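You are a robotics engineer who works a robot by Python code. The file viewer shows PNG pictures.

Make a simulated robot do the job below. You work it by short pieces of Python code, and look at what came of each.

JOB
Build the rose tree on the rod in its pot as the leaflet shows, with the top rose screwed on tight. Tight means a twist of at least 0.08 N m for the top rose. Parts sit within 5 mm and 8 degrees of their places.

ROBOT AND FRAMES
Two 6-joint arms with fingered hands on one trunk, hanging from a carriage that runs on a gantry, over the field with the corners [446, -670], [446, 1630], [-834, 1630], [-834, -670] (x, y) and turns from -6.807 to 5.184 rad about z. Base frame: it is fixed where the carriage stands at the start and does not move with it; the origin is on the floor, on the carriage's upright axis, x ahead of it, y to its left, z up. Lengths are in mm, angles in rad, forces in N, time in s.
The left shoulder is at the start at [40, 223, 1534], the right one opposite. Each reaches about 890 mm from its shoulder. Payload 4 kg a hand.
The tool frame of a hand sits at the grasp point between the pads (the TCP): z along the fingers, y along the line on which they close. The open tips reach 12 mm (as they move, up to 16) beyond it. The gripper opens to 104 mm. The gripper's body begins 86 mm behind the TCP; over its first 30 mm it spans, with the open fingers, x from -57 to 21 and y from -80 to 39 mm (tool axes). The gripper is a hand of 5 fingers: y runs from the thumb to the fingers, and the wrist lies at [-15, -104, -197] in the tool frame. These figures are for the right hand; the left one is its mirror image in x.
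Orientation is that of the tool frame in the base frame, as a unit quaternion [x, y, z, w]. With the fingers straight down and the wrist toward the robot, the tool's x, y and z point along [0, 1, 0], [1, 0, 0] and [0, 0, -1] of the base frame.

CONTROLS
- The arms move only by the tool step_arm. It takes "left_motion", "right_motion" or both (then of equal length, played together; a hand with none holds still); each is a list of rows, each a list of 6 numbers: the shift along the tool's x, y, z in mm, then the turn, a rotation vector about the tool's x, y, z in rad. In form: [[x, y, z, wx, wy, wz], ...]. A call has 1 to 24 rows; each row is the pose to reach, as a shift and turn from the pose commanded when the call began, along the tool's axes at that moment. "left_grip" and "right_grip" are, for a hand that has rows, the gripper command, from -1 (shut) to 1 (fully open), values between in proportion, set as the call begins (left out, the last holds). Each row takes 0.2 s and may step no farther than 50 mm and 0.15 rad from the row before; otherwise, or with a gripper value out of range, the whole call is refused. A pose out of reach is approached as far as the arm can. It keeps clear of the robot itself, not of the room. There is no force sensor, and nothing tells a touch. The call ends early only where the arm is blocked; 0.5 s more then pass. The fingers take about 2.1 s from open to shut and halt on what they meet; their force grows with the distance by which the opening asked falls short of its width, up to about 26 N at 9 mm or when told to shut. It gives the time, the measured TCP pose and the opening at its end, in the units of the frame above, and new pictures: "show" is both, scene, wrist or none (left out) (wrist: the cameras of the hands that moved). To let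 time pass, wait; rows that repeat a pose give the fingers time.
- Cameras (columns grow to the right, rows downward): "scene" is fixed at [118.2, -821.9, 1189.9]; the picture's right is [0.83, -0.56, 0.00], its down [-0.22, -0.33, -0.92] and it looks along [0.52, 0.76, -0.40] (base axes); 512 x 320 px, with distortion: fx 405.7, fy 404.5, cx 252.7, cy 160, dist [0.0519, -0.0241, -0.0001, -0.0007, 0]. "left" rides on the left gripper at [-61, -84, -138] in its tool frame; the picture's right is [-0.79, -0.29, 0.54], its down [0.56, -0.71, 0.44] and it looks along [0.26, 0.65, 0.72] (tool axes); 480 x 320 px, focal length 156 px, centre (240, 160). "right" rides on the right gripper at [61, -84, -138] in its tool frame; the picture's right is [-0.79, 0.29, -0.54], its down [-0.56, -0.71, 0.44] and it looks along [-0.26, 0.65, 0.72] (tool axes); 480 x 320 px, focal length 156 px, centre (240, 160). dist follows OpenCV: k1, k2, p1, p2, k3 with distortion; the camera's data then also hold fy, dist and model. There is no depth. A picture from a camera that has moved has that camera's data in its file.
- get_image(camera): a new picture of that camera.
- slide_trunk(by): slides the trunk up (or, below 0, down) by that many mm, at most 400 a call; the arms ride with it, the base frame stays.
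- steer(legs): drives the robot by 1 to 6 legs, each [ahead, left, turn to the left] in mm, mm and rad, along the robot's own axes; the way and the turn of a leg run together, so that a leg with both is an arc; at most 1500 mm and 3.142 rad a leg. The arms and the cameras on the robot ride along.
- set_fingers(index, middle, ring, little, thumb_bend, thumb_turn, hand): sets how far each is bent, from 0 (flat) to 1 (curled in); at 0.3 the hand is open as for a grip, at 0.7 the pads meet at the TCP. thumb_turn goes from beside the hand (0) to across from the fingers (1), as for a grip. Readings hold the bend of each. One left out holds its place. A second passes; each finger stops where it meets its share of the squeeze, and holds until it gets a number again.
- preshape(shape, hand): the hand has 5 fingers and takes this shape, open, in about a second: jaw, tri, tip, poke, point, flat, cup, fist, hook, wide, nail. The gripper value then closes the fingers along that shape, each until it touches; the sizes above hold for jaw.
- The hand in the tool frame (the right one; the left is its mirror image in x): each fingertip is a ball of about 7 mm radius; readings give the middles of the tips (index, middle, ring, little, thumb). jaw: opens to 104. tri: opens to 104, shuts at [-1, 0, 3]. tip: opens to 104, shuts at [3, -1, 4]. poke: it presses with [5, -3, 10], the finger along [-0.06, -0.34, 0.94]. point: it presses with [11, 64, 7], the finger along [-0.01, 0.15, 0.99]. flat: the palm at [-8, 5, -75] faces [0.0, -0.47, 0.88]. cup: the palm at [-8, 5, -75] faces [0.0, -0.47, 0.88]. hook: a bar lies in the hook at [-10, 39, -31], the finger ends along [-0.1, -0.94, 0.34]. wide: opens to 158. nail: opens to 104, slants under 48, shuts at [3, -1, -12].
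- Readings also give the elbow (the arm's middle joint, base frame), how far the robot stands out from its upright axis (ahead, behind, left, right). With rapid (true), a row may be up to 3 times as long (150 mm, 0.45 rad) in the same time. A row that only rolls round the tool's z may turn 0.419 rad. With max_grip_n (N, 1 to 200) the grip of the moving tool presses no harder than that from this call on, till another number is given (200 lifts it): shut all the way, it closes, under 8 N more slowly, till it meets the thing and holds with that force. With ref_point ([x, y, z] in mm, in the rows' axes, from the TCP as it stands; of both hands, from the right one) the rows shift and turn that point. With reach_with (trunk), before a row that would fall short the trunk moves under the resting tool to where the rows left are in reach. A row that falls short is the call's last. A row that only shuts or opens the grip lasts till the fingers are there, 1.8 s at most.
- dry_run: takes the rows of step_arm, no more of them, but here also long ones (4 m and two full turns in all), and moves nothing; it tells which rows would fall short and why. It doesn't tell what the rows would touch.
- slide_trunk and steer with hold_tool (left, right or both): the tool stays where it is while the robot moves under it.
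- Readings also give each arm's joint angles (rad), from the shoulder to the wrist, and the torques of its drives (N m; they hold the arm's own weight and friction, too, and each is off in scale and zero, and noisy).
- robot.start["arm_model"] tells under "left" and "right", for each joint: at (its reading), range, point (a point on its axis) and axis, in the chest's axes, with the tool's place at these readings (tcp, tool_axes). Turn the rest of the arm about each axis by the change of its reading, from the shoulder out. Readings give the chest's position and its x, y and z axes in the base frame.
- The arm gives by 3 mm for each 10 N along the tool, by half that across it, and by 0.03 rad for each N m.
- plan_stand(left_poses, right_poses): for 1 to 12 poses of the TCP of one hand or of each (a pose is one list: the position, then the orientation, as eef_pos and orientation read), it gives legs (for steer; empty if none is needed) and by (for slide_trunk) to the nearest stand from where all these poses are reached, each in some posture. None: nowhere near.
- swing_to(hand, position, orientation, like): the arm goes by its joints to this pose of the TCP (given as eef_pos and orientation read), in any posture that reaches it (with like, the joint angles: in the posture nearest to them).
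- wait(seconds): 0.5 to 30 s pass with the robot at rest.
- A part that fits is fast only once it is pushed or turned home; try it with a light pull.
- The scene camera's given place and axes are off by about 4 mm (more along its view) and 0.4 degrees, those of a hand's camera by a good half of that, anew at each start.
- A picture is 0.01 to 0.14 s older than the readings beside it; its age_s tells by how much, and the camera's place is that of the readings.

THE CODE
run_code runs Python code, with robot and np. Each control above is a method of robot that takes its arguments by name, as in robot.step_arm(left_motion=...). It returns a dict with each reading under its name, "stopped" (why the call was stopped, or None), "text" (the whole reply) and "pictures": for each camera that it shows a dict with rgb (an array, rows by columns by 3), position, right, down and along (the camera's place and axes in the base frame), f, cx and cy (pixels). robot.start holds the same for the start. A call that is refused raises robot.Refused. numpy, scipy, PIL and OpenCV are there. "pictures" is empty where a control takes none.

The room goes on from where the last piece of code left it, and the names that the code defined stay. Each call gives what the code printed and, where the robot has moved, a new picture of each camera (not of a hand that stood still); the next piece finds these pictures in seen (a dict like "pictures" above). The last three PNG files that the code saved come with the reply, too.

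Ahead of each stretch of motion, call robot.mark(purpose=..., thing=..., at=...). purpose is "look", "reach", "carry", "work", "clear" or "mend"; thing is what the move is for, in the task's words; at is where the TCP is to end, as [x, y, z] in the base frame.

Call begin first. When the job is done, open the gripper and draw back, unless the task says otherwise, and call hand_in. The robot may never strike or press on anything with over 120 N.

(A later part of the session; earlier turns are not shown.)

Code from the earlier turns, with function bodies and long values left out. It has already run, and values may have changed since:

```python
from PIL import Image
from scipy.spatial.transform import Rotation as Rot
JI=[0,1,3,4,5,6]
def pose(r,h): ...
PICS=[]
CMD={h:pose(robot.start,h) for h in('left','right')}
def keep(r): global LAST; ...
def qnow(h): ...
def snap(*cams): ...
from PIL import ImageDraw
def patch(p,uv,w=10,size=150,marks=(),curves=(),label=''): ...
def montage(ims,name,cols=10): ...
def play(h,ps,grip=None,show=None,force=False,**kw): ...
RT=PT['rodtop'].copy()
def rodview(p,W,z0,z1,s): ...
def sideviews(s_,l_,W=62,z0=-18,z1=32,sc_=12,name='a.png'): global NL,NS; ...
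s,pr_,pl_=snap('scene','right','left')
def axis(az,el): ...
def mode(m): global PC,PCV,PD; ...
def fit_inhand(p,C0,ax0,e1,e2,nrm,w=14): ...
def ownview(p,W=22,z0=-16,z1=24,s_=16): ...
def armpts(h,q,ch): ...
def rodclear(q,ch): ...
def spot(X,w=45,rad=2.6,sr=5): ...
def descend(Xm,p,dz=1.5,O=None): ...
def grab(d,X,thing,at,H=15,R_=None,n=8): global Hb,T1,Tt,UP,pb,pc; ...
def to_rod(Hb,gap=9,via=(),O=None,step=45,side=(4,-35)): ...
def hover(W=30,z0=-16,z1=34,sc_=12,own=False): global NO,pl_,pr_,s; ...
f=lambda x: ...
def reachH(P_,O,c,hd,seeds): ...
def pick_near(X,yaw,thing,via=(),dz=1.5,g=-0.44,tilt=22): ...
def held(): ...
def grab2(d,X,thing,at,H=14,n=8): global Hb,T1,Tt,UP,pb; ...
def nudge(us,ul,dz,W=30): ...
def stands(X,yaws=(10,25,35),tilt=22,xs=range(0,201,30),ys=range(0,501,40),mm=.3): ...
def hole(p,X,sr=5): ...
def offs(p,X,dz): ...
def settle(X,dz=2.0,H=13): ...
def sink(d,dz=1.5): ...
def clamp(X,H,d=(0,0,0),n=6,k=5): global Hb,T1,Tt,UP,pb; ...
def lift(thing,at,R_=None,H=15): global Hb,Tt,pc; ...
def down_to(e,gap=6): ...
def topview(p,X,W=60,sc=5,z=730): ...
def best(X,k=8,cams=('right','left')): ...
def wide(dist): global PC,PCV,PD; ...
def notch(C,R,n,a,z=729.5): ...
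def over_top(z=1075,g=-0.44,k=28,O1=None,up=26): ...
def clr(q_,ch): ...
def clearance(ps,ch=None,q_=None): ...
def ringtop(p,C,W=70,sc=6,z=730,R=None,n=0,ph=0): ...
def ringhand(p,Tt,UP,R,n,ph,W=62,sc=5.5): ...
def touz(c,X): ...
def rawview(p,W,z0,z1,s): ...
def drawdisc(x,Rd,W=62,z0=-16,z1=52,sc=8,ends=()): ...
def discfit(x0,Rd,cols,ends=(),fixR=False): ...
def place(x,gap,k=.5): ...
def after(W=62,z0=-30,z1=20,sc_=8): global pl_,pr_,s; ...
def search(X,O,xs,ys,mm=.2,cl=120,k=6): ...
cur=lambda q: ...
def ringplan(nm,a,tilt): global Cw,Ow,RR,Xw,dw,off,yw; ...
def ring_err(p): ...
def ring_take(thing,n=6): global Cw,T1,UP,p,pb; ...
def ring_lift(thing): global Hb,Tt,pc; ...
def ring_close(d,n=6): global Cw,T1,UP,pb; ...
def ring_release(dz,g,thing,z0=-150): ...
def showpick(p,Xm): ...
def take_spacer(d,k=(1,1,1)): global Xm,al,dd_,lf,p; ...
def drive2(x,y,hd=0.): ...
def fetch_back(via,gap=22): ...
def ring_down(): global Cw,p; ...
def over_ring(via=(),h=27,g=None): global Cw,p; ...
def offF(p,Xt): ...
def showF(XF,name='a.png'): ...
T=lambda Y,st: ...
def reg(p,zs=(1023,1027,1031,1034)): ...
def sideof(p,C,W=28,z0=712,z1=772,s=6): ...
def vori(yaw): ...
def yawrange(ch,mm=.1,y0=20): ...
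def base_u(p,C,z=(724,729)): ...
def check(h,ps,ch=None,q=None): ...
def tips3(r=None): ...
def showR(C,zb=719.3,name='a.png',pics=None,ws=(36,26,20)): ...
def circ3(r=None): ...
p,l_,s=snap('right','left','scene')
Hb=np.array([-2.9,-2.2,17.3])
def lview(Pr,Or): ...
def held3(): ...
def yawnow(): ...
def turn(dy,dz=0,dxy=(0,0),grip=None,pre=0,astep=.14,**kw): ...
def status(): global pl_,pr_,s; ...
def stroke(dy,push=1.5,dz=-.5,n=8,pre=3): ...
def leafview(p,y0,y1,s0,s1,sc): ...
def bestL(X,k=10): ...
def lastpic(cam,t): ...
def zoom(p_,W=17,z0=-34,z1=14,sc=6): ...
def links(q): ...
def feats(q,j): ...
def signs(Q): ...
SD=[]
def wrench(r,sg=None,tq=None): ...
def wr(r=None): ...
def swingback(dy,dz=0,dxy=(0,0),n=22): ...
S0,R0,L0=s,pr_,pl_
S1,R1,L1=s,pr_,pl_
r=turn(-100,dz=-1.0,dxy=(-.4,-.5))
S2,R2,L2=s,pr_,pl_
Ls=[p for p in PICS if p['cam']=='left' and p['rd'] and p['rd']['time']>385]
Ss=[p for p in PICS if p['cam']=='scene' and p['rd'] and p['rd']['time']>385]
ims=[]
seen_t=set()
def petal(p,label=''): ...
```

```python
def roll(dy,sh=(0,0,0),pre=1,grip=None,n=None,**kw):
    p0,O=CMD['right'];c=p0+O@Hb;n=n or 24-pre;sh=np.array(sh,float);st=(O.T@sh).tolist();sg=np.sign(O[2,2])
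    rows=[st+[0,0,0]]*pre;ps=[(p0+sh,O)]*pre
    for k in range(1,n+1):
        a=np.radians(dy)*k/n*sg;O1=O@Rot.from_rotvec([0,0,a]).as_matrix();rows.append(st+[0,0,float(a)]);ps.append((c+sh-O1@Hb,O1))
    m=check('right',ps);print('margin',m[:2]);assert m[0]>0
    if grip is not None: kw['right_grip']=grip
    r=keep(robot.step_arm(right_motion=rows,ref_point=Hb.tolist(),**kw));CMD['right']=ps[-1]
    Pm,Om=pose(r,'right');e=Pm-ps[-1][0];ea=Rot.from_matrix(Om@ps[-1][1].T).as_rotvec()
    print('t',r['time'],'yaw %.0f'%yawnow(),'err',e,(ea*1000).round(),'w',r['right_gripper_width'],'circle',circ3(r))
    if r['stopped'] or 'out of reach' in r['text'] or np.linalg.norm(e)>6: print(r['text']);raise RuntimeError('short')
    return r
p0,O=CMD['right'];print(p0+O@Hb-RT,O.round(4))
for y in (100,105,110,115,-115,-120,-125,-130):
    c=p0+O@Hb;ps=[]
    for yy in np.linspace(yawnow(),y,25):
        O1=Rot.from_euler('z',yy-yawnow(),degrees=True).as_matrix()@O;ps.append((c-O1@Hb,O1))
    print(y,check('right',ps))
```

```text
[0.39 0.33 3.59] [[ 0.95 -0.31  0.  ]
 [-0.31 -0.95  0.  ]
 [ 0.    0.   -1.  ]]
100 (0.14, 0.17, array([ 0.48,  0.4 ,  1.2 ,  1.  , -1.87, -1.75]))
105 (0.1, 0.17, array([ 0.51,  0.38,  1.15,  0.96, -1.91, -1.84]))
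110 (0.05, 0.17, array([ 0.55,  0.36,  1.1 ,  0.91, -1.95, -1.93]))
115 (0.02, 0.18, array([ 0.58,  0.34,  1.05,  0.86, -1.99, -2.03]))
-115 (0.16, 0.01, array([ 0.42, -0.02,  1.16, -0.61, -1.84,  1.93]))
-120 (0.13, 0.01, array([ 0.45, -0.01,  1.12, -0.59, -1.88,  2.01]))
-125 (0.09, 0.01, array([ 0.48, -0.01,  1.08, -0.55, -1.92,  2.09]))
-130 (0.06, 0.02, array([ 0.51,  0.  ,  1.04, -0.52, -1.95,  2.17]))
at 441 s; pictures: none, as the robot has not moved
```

```python
robot.mark(purpose='reach',thing='top rose',at=[481.5,-150.5,1061.])
r=roll(102-yawnow(),sh=(0,0,1.5),pre=2,n=16,grip=-0.15,max_grip_n=20)
wr();status();Sa,Ra,La=s,pr_,pl_
```

```text
margin (0.12, 0.25)
t 444.9 yaw 102 err [1.09 2.41 1.1 ] [3. 6. 7.] w 44.6 circle (array([-0.45,  0.33]), np.float64(30.228411436685967))
F [ 0.5 -0.3  0.6] twist 0.043 res [-0.94 -0.38  0.09 -0.01 -0.04  0.05]
yaw 102 own [ 0.05 -0.5   5.37] reading [1.37 2.82 6.16] tq [14.49, 6.66, -0.1, 6.25, -0.08, -0.31, 0.06] circle (array([-0.45,  0.33]), np.float64(30.228411436685967))
centre px 300 px/mm 10 tip row 360
at 445 s; pictures: scene, right, a.png
```

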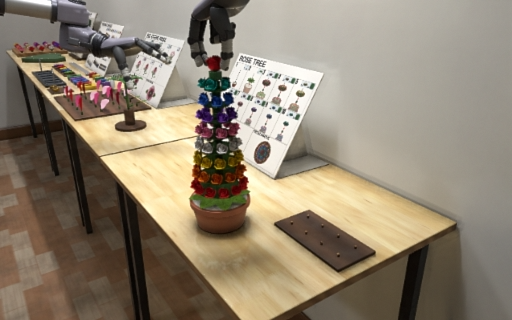

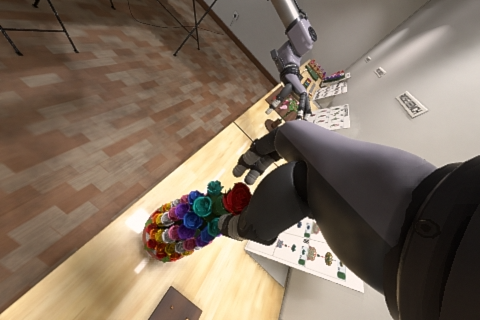

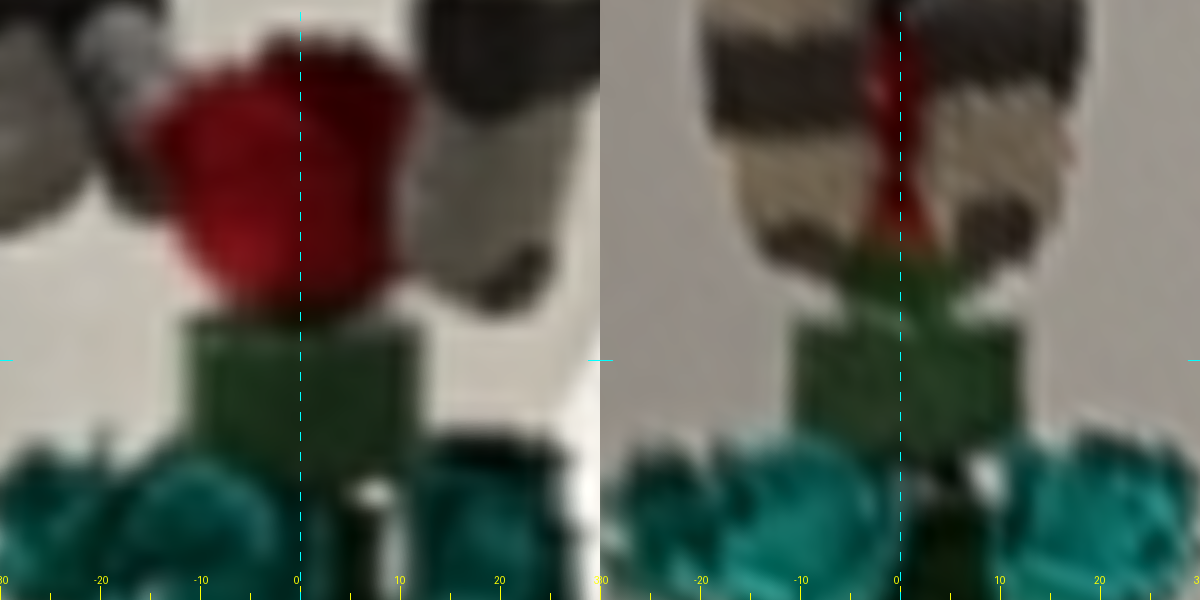

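```python
robot.mark(purpose='work',thing='top rose',at=[486.,-155.,1060.5])
r=roll(-118-yawnow(),sh=(0,0,-.3),pre=4,n=20,grip=-1,max_grip_n=5)
print(r['right_fingertips']);wr();status()
def cmp(Ra,Rb,Sa,Sb):
    montage([petal(Ra,'before'),petal(Rb,'after'),patch(Sa,(219,195),45,400),patch(Sb,(219,195),45,400)],'b.png',4)
cmp(Ra,pr_,S0,s)
```

```text
margin (0.12, 0.21)
t 450.8 yaw -118 err [ 0.36 -0.14 -1.2 ] [-4.  7.  6.] w 27.4 circle (array([-2.38, -3.38]), np.float64(23.104698433158816))
[[7.3, 17.6, 4.8], [-9.8, 18.5, 3.6], [-27.3, -7.0, -62.9], [-42.3, -8.7, -67.4], [-0.4, -26.4, 3.4]]
F [ 0.2 -1.  -1.8] twist -0.009 res [ 1.38  0.05  0.27 -0.04 -0.15 -0.04]
yaw -118 own [ 2.04 -0.61  5.04] reading [0.61 0.1  3.59] tq [15.86, 1.07, -0.01, 6.81, -1.42, -0.47, -0.03] circle (array([-2.38, -3.38]), np.float64(23.104698433158816))
centre px 300 px/mm 10 tip row 360
at 451 s; pictures: scene, right, a.png, b.png
```

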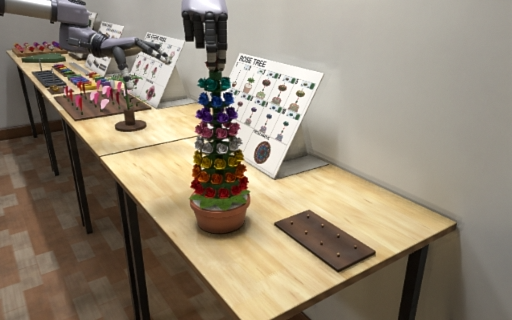

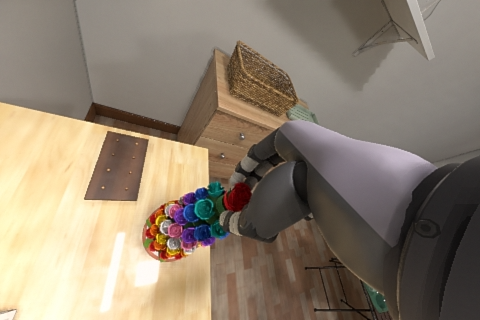

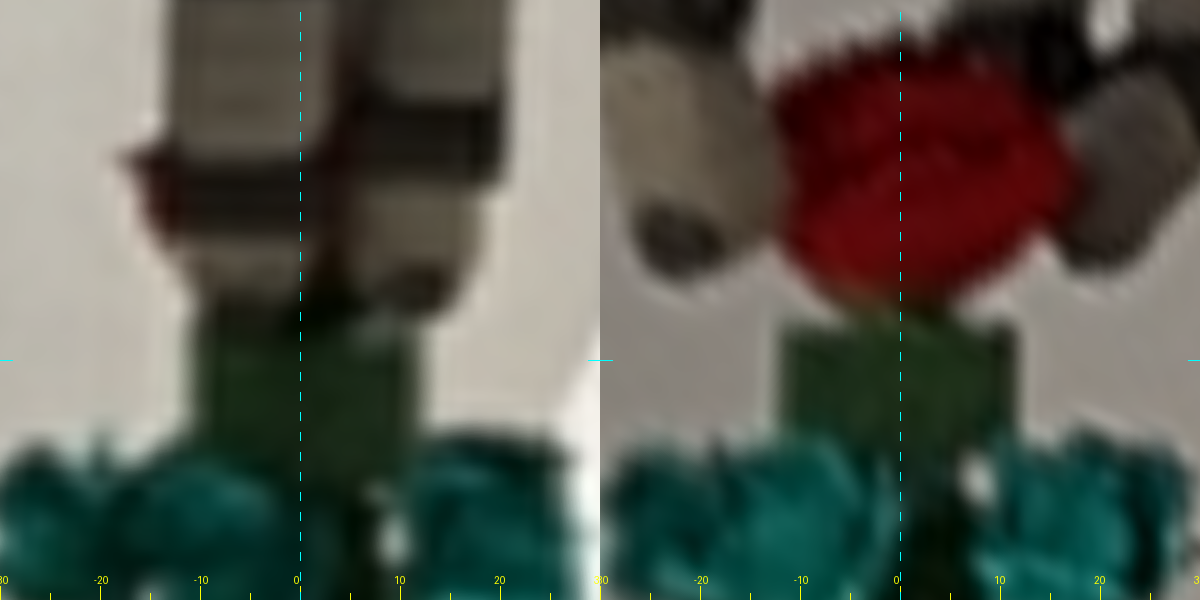

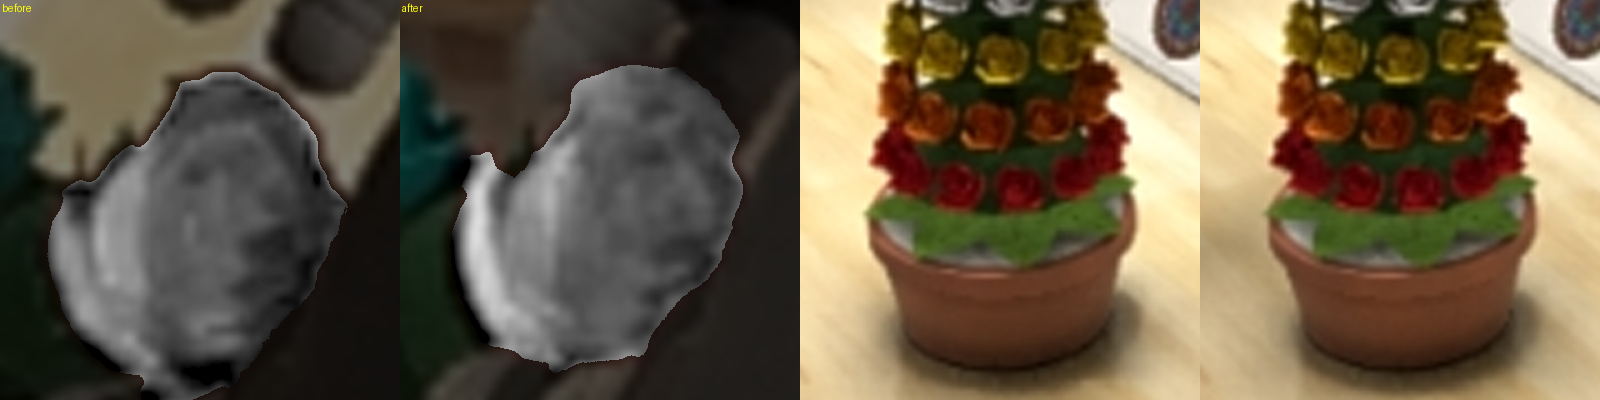

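```python
HIST=[(0,S0,L0),(195,Sa,La),(415,s,pl_)]
def cycle(n=5,dz=-.4,dxy=(0,0),end=-118):
    global Sa,Ra,La
    robot.mark(purpose='reach',thing='top rose',at=[481.5,-150.5,float(CMD['right'][0][2])])
    roll(102-yawnow(),sh=(*dxy,0),pre=2,n=16,grip=-0.15,max_grip_n=20)
    Sa,Ra,La=snap('scene','right','left')
    robot.mark(purpose='work',thing='top rose',at=[486.,-155.,float(CMD['right'][0][2]+dz)])
    r=roll(end-yawnow(),sh=(0,0,dz),pre=4,n=int(np.ceil((102-end)/11)),grip=-1,max_grip_n=n)
    wr();status();cmp(Ra,pr_,S0,s);HIST.append((HIST[-1][0]+102-end,s,pl_))
cycle()
```

```text
margin (0.12, 0.26)
t 455.9 yaw 102 err [0.69 0.21 0.1 ] [4. 2. 9.] w 43.0 circle (array([-1.71,  0.16]), np.float64(30.503682311590545))
margin (0.12, 0.21)
t 462.5 yaw -118 err [ 1.06  0.36 -0.3 ] [-1.  4.  4.] w 26.3 circle (array([-2.83, -2.89]), np.float64(23.349657160239413))
F [ 0.1 -1.5 -2.8] twist 0.018 res [ 1.46 -0.87  0.45 -0.22 -0.15 -0.  ]
yaw -118 own [2.64 0.16 3.5 ] reading [1.36 0.67 4.09] tq [15.97, 0.15, 0.13, 6.98, -1.6, -0.47, 0.01] circle (array([-2.83, -2.89]), np.float64(23.349657160239413))
centre px 300 px/mm 10 tip row 360
at 463 s; pictures: scene, a.png, b.png
```

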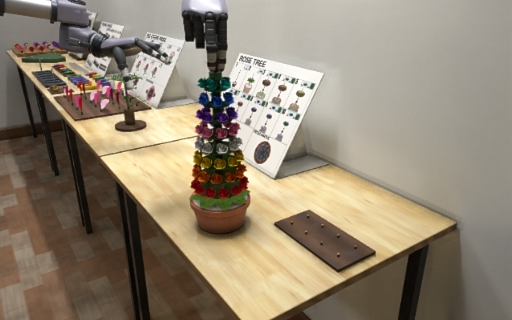

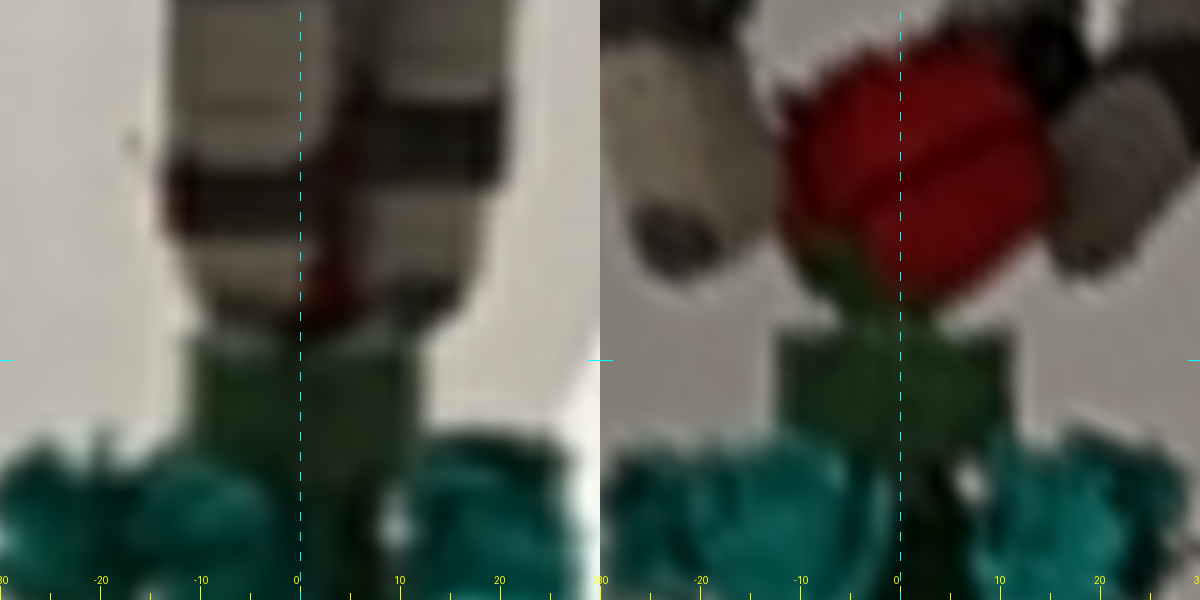

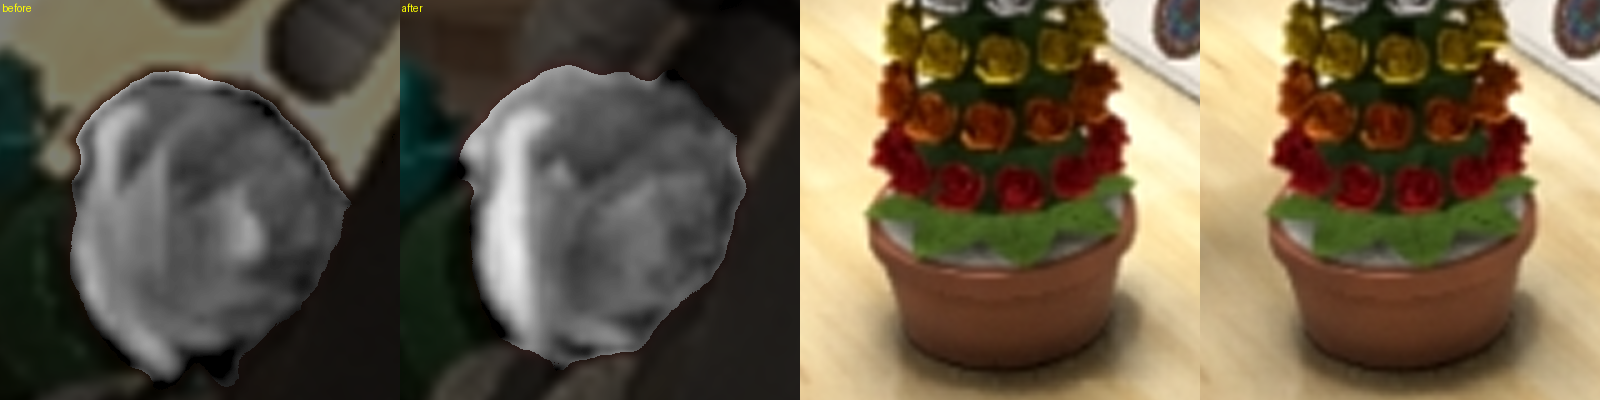

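```python
cycle(dz=-.6,dxy=(-.3,0))
```

```text
margin (0.12, 0.26)
t 468.3 yaw 102 err [ 1.69  1.71 -0.5 ] [-1.  6.  5.] w 43.7 circle (array([0.82, 0.45]), np.float64(30.65430388261672))
margin (0.12, 0.21)
t 474.2 yaw -118 err [ 1.26 -1.14 -1.2 ] [3. 3. 6.] w 28.3 circle (array([-2.85, -3.7 ]), np.float64(23.296466447061487))
F [ 2.  -0.  -0.7] twist -0.005 res [ 0.03  0.34 -0.53 -0.08 -0.48 -0.06]
yaw -118 own [ 2.58 -0.79  3.85] reading [ 1.27 -0.77  2.6 ] tq [14.51, 1.38, 0.03, 6.01, -1.46, -0.8, -0.05] circle (array([-2.85, -3.7 ]), np.float64(23.296466447061487))
centre px 300 px/mm 10 tip row 360
at 474 s; pictures: scene, a.png, b.png
```

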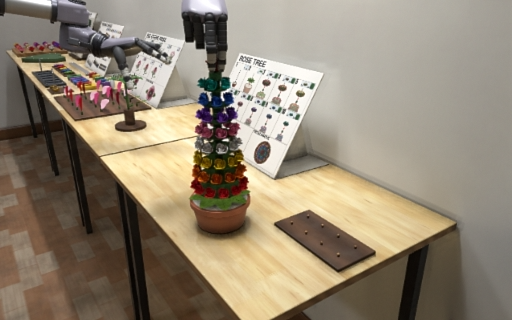

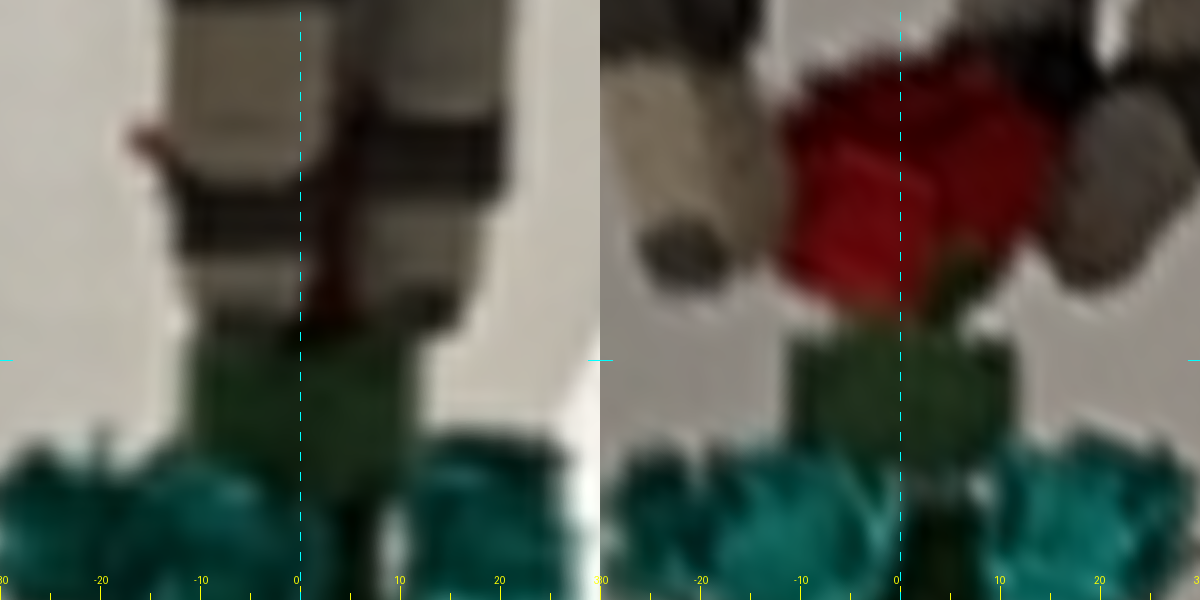

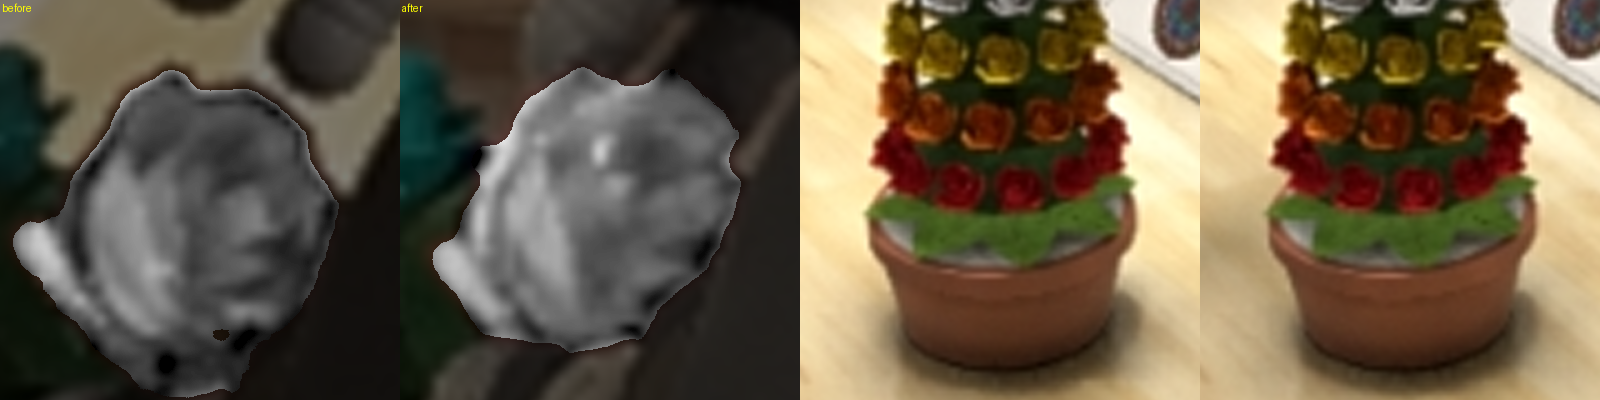

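```python
cycle(dz=-.4)
```

```text
margin (0.12, 0.26)
t 479.3 yaw 102 err [0.19 0.51 0.  ] [2. 4. 7.] w 42.8 circle (array([-0.74,  0.25]), np.float64(30.147095648661853))
margin (0.12, 0.21)
t 485.5 yaw -118 err [0.56 1.26 0.  ] [-0.  8.  4.] w 28.1 circle (array([-5.33, -1.47]), np.float64(23.228262458160803))
F [-0.1 -1.3 -2. ] twist 0.021 res [ 1.39 -0.22  0.5  -0.02 -0.1  -0.01]
yaw -118 own [ 1.43 -0.35  3.54] reading [0.5  1.58 3.4 ] tq [15.86, 0.8, 0.01, 7.03, -1.4, -0.42, 0.0] circle (array([-5.33, -1.47]), np.float64(23.228262458160803))
centre px 300 px/mm 10 tip row 360
at 485 s; pictures: scene, a.png, b.png
```

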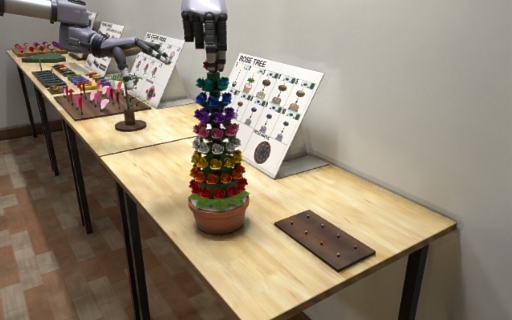

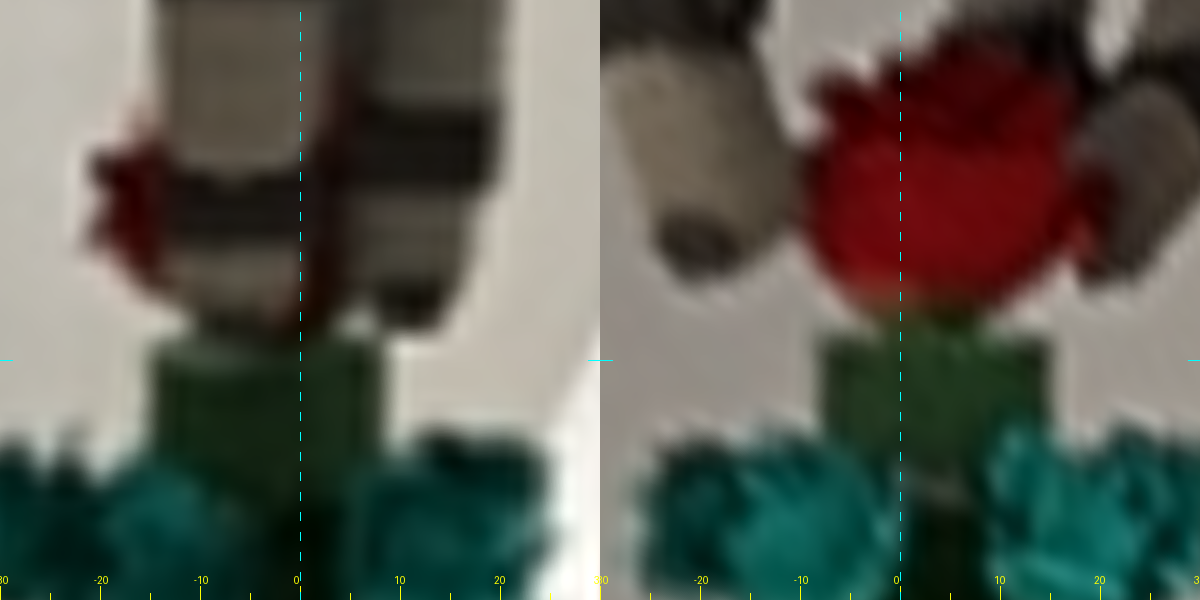

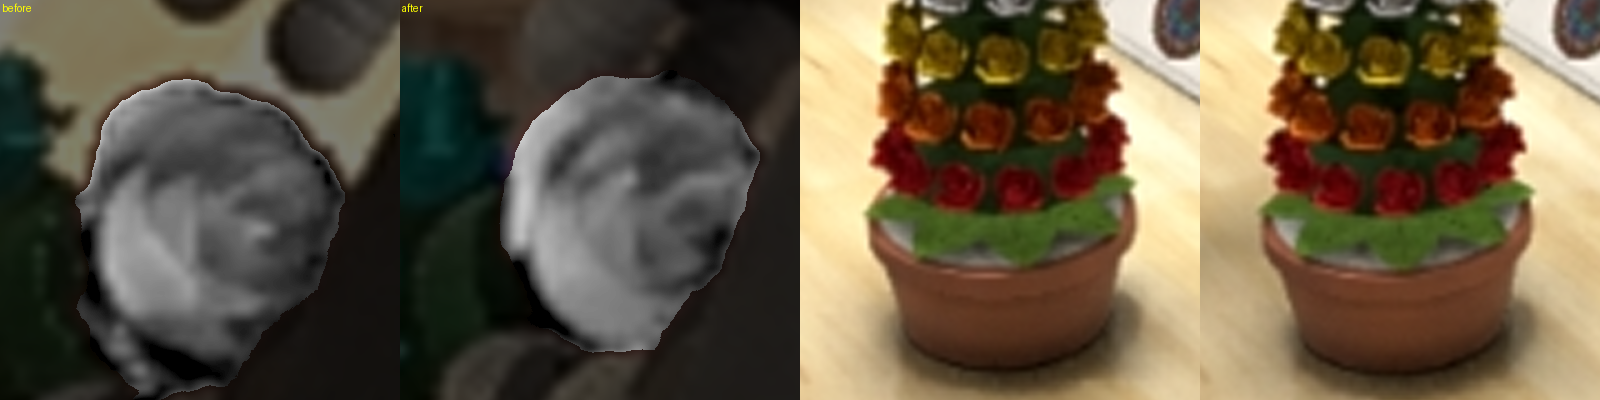

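```python
Sb,Rb,Lb=s,pr_,pl_
print('NS',NS,'NL',NL)
def pair(pa,pb,W,z0,z1,sc):
    a,_=rodview(pa,W,z0,z1,sc);b,_=rodview(pb,W,z0,z1,sc);return a,b
a,b=pair(Sa,Sb,85,-400,40,2.4);c_,d_=pair(La,Lb,85,-400,40,2.4)
montage([a,b,c_,d_],'a.png',4)
ims=[zoom(p,20,-22,14,10) for p in (HIST[-2][2],La,Lb,HIST[-2][1],Sa,Sb)]
montage(ims,'b.png',3)
```

```text
NS [ 0.88 -0.48] NL [-0.96 -0.28]
at 485 s; pictures: a.png, b.png
```

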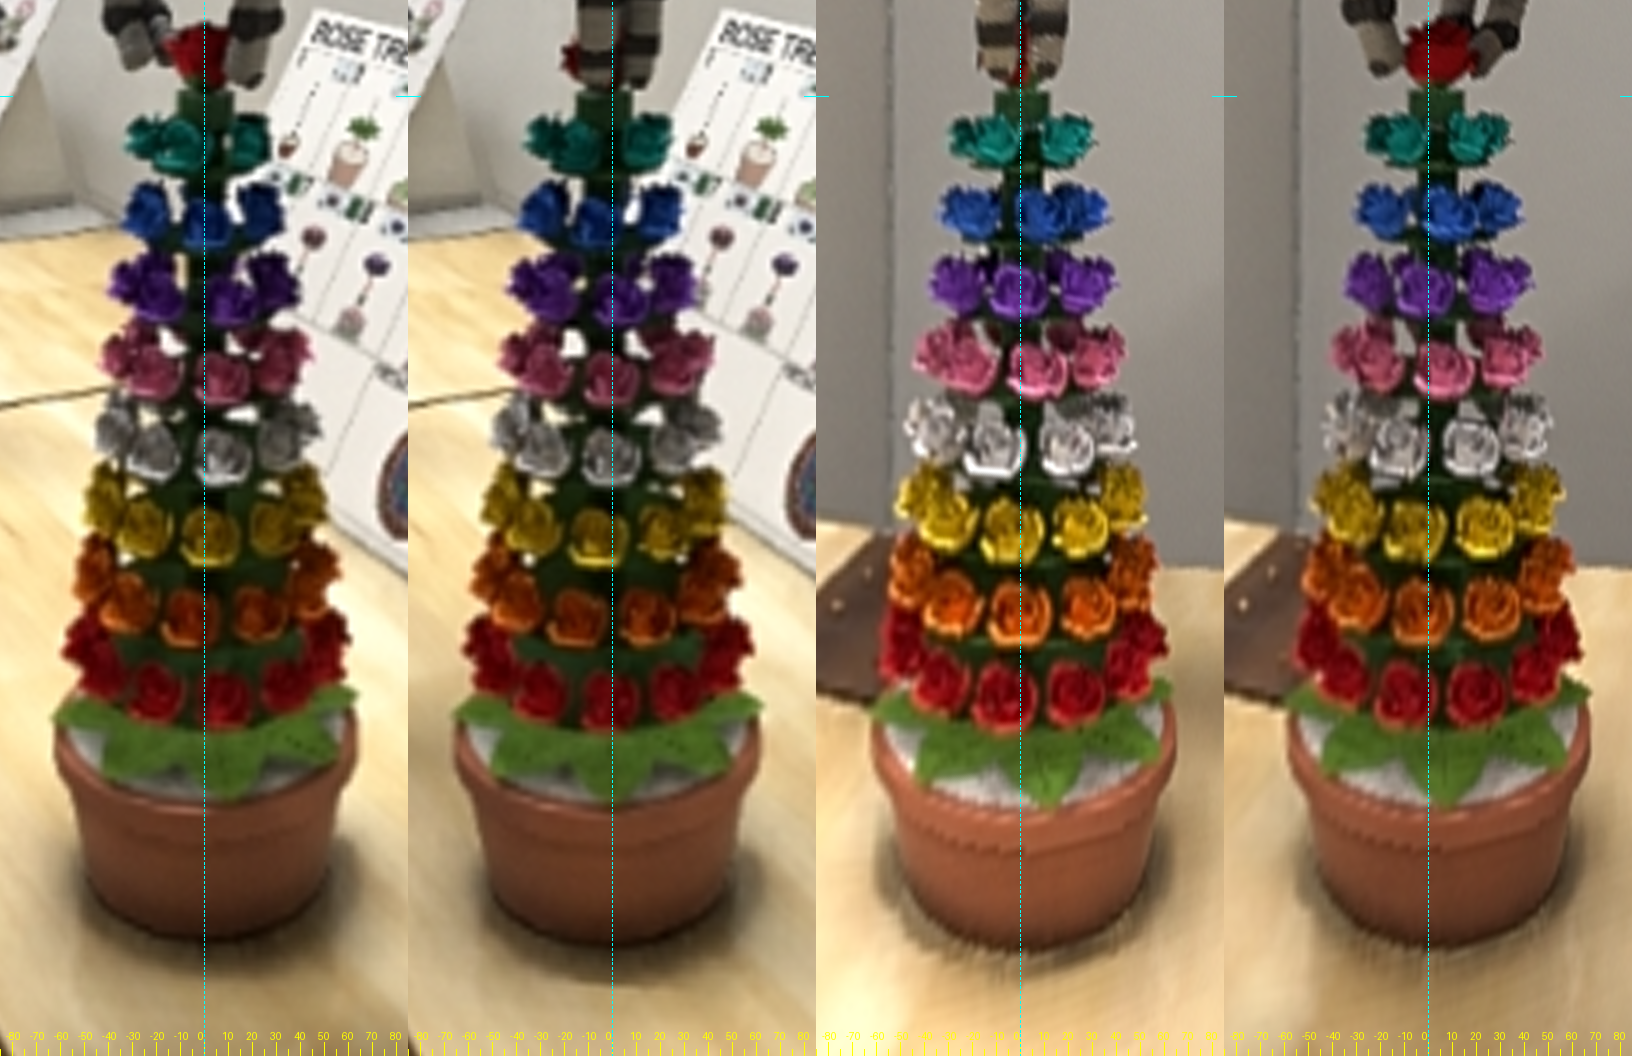

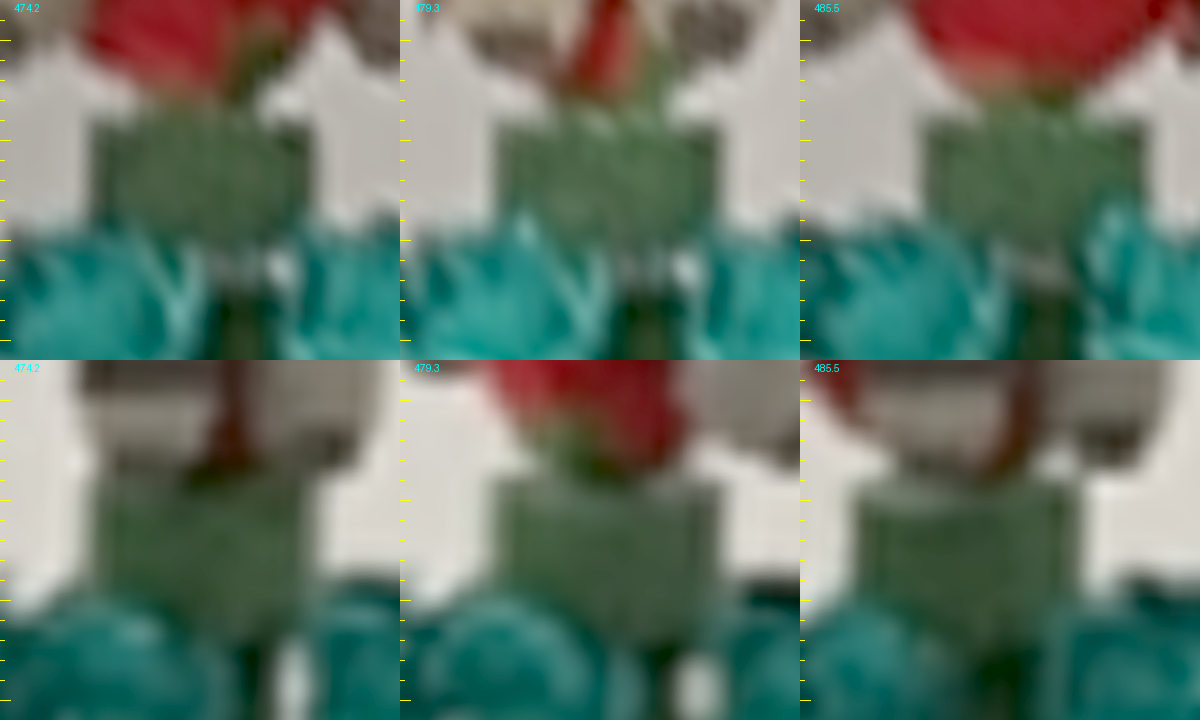

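```python
print('SD',SD,'JI',JI)
p0,O=CMD['right'];c=p0+O@Hb;q=qnow('right')
for y in range(-118,103,20):
    O1=Rot.from_euler('z',y-yawnow(),degrees=True).as_matrix()@O
    m=check('right',[(c-O1@Hb,O1)],q=q);q=m[2];pts,ax,Rs,P=links(q)
    J=np.c_[np.cross(ax,P-pts),ax];Wt=1/np.array(SD);A=np.vstack([-J*Wt[:,None],np.diag([1/20,1/20,1/20,1/.06,1/.06,1/1.])])
    sd=np.sqrt(np.diag(np.linalg.inv(A.T@A)))
    print(y,m[0],q.round(2),'sd',sd.round(3))
    if y in(-118,2): print(J.round(3))
g=robot.get_image(camera='scene');print([k for k in g.keys()])
```

```text
SD [np.float64(0.4699549159225357), np.float64(0.461317053500108), np.float64(0.2621692746428656), np.float64(0.08332216939336713), np.float64(0.07331467995517638), np.float64(0.033906964908156784)] JI [0, 1, 3, 4, 5, 6]
-118 0.14 [ 0.44 -0.01  1.14 -0.6  -1.87  1.98] sd [0.41 0.6  0.58 0.06 0.06 0.05]
[[ 0.49  0.    0.45  0.   -1.    0.  ]
 [-0.06 -0.63  0.13 -0.91  0.   -0.43]
 [ 0.19 -0.    0.27  0.01 -1.   -0.01]
 [-0.    0.16 -0.15  1.    0.01  0.01]
 [ 0.22 -0.02 -0.03  0.   -0.83  0.55]
 [ 0.03 -0.03  0.01 -0.28 -0.53 -0.8 ]]
-98 0.31 [ 0.33 -0.03  1.29 -0.67 -1.7   1.66] sd [0.42 0.66 0.62 0.06 0.06 0.05]
-78 0.34 [ 0.22 -0.02  1.44 -0.65 -1.53  1.35] sd [0.47 0.7  0.67 0.06 0.06 0.05]
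-58 0.42 [ 0.13  0.02  1.57 -0.53 -1.36  1.03] sd [0.55 0.7  0.72 0.06 0.06 0.05]
-38 0.56 [ 0.06  0.09  1.68 -0.32 -1.24  0.71] sd [0.64 0.64 0.75 0.06 0.06 0.05]
-18 0.56 [ 0.02  0.19  1.75 -0.03 -1.16  0.37] sd [0.69 0.54 0.77 0.06 0.06 0.05]
2 0.53 [ 0.01  0.31  1.78  0.3  -1.13  0.03] sd [0.7  0.45 0.79 0.06 0.06 0.06]
[[ 0.49  0.    0.45  0.   -1.    0.  ]
 [-0.   -0.49  0.14 -1.    0.   -0.01]
 [ 0.16  0.13  0.4  -0.   -0.95  0.3 ]
 [-0.    0.21 -0.05  0.98  0.06  0.2 ]
 [ 0.2   0.01  0.1   0.06 -1.    0.02]
 [ 0.01  0.04  0.01  0.6   0.02 -0.8 ]]
22 0.56 [ 0.03  0.42  1.75  0.63 -1.15 -0.33] sd [0.66 0.41 0.82 0.06 0.06 0.06]
42 0.65 [ 0.11  0.49  1.67  0.91 -1.26 -0.71] sd [0.57 0.41 0.82 0.06 0.06 0.05]
62 0.56 [ 0.22  0.5   1.53  1.06 -1.45 -1.08] sd [0.48 0.42 0.78 0.06 0.06 0.05]
82 0.33 [ 0.35  0.46  1.36  1.08 -1.67 -1.43] sd [0.42 0.41 0.72 0.06 0.06 0.05]
102 0.12 [ 0.49  0.39  1.18  0.98 -1.88 -1.78] sd [0.41 0.4  0.67 0.06 0.06 0.05]
['stopped', 'text', 'taken', 'pictures']
at 485 s; pictures: none, as the robot has not moved
```

```python
p0,O=CMD['right'];print(p0+O@Hb-RT)
robot.mark(purpose='reach',thing='top rose',at=[482.5,-151.,1060.])
r=roll(0-yawnow(),sh=(-3.0,-1.0,.8),pre=2,n=9,grip=-0.15,max_grip_n=20)
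wr();status();Sc,Rc,Lc=s,pr_,pl_
def basec(p):
    "centre of the rose's base (mm right of the old rod line) and its top edge"
    sc=10;im,_=rodview(p,30,-24,36,sc);a=np.array(im).astype(float)[...,0]
    row=a[370:410].mean(0);row[295:306]=row[290];bgl=np.median(row[60:120]);bgr=np.median(row[470:540]);fg=np.median(row[230:330])
    l=np.where(row[100:280]<(bgl+fg)/2)[0][0]+100;r_=np.where(row[320:480]<(bgr+fg)/2)[0][-1]+320
    return ((l+r_+1)/2-300)/sc,(r_-l+1)/sc
def topxy(S_,L_):
    a,wa=basec(S_);b,wb=basec(L_);xy=np.linalg.solve(np.array([NS,NL]),[a,b]);print('scene %.2f (w %.1f) left %.2f (w %.1f) -> xy'%(a,wa,b,wb),xy.round(2));return xy
for S_,L_ in((S0,L0),(S1,L1),(S2,L2),(Sa,La),(Sb,Lb),(Sc,Lc)): topxy(S_,L_)
```

```text
[0.09 0.33 3.39]
margin (0.14, 0.22)
t 488.1 yaw -0 err [-0.61  1.45  0.2 ] [ 1. 10.  8.] w 44.8 circle (array([-0.55,  0.78]), np.float64(30.679375583114858))
F [-0.2 -0.1  0.2] twist 0.037 res [-0.14  0.72 -0.05  0.1   0.03  0.05]
yaw -0 own [-3.81  0.37  6.18] reading [-3.67  0.79  4.41] tq [8.33, 6.21, -0.02, 6.98, -0.74, 0.67, 0.06] circle (array([-0.55,  0.78]), np.float64(30.679375583114858))
centre px 300 px/mm 10 tip row 360
scene 0.35 (w 23.1) left 0.60 (w 23.2) -> xy [-0.27 -1.22]
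scene 0.10 (w 23.4) left -0.65 (w 23.7) -> xy [0.48 0.67]
scene 0.65 (w 23.3) left 0.85 (w 23.3) -> xy [-0.32 -1.94]
scene 0.75 (w 23.5) left 0.95 (w 23.1) -> xy [-0.35 -2.2 ]
scene -3.20 (w 23.4) left 3.60 (w 23.2) -> xy [-3.71 -0.12]
scene -1.65 (w 23.7) left 4.10 (w 23.2) -> xy [-3.45 -2.85]
at 488 s; pictures: scene, right, a.png
```

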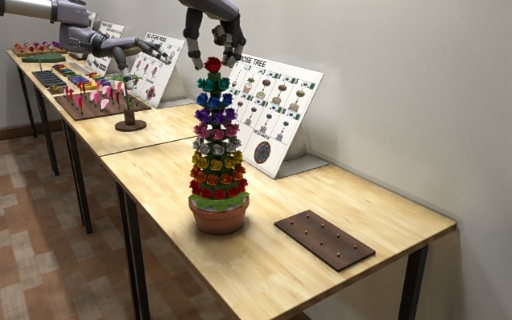

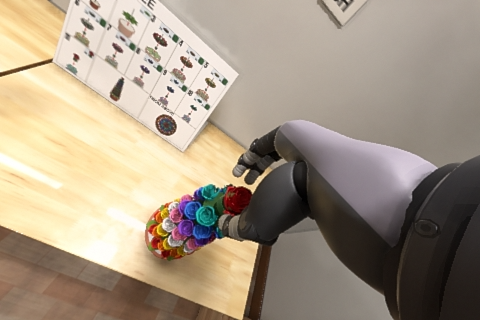

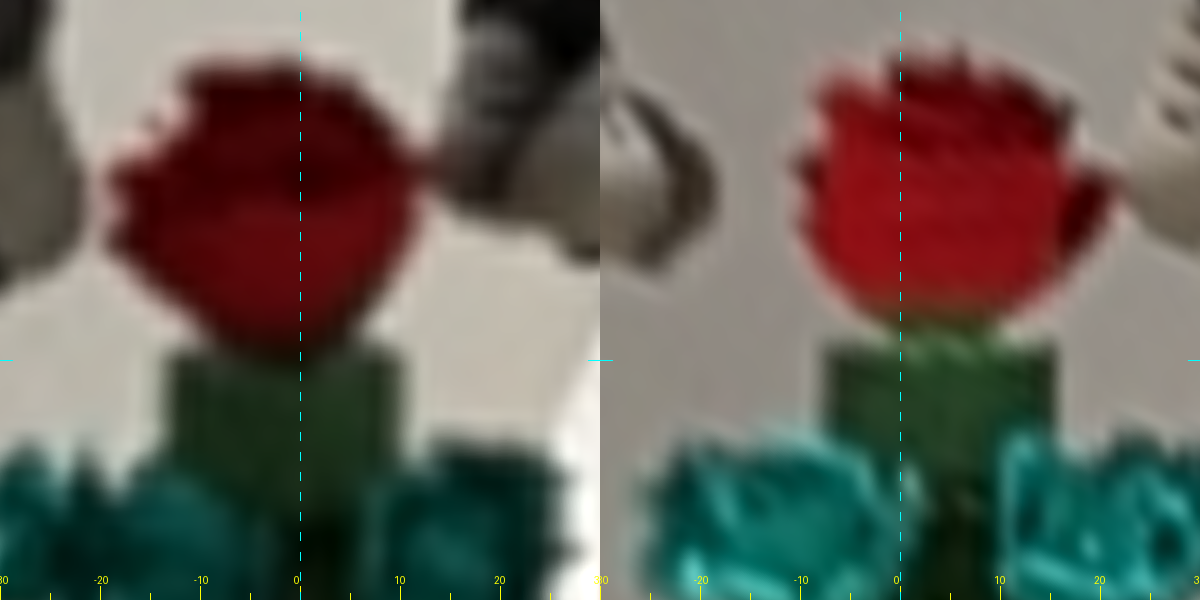

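```python
p0,O=CMD['right'];REST=np.array([-3.45,-2.85])
robot.mark(purpose='work',thing='top rose',at=[float(v) for v in p0+[-.3,-3.2,-4]])
d=np.array([-.3,-3.2,0]);ps=[(p0+d,O)]*4+[(p0+d+[0,0,-z],O) for z in (2,4)]
r=play('right',ps,grip=-1,max_grip_n=14)
print(r['right_fingertips']);wr();status();topxy(s,pl_)-REST;Sd,Rd,Ld_=s,pr_,pl_
```

```text
right t 489.7 at [ 483.8 -152.3 1057.8] err [1.39 1.65 1.8 ] [7. 7. 3.] w 28.8
[[6.5, 17.5, 4.2], [-10.3, 18.5, 3.1], [-26.2, -6.3, -60.2], [-42.1, -10.0, -64.8], [0.1, -25.6, 2.9]]
F [-0.   1.3  3.2] twist 0.007 res [-0.87 -0.01 -1.53 -0.12 -0.39 -0.07]
yaw -0 own [-3.05 -2.96  2.03] reading [-1.93 -2.1   1.99] tq [7.6, 5.63, 0.12, 5.49, -0.96, 0.25, -0.06] circle (array([-3.16, -3.09]), np.float64(22.742781348934354))
centre px 300 px/mm 10 tip row 360
scene -1.65 (w 23.7) left 4.35 (w 23.3) -> xy [-3.62 -3.16]
at 490 s; pictures: scene, right, a.png
```

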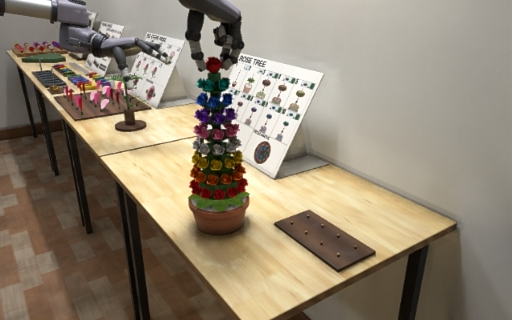

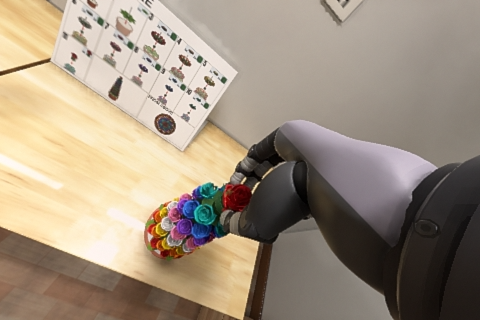

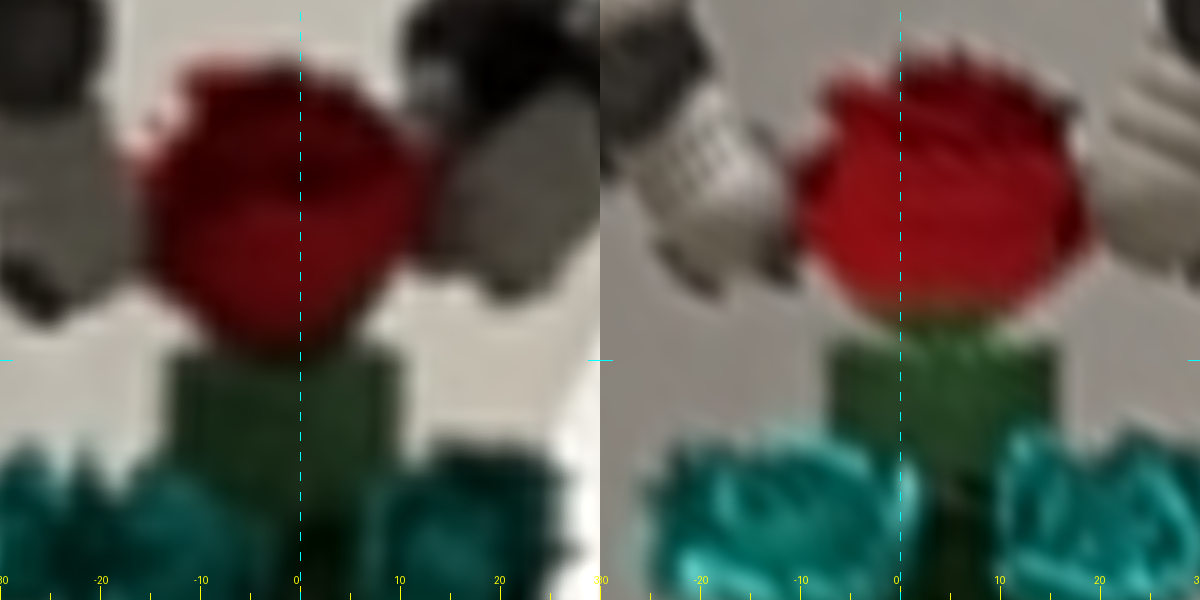

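```python
robot.mark(purpose='work',thing='top rose',at=[float(v) for v in CMD['right'][0]+[1,-1,-2]])
r=roll(-24,sh=(0,0,-2),pre=1,n=5)
print(r['right_fingertips']);wr();status();print(topxy(s,pl_)-REST);cmp(Rd,pr_,Sd,s);Se,Re,Le=s,pr_,pl_
```

```text
margin (0.54, 0.08)
t 491.3 yaw -24 err [-0.1  1.8  0.8] [3. 7. 6.] w 23.0 circle (array([-3.86, -2.16]), np.float64(20.72237199369093))
[[7.9, 14.9, 4.4], [-10.7, 17.4, 3.5], [-27.0, -3.4, -66.0], [-42.8, -6.8, -71.0], [-2.0, -22.8, 2.6]]
F [ 0.9 -1.1 -2.3] twist 0.198 res [ 1.26 -0.32  0.69 -0.04 -0.04  0.18]
yaw -24 own [-4.07 -2.65 -2.21] reading [-3.41 -2.04 -0.99] tq [9.91, 3.44, 0.05, 7.93, -1.11, 0.54, 0.19] circle (array([-3.86, -2.16]), np.float64(20.72237199369093))
centre px 300 px/mm 10 tip row 360
scene -0.25 (w 23.7) left 3.95 (w 23.7) -> xy [-2.79 -4.57]
[ 0.66 -1.72]
at 491 s; pictures: scene, right, a.png, b.png
```

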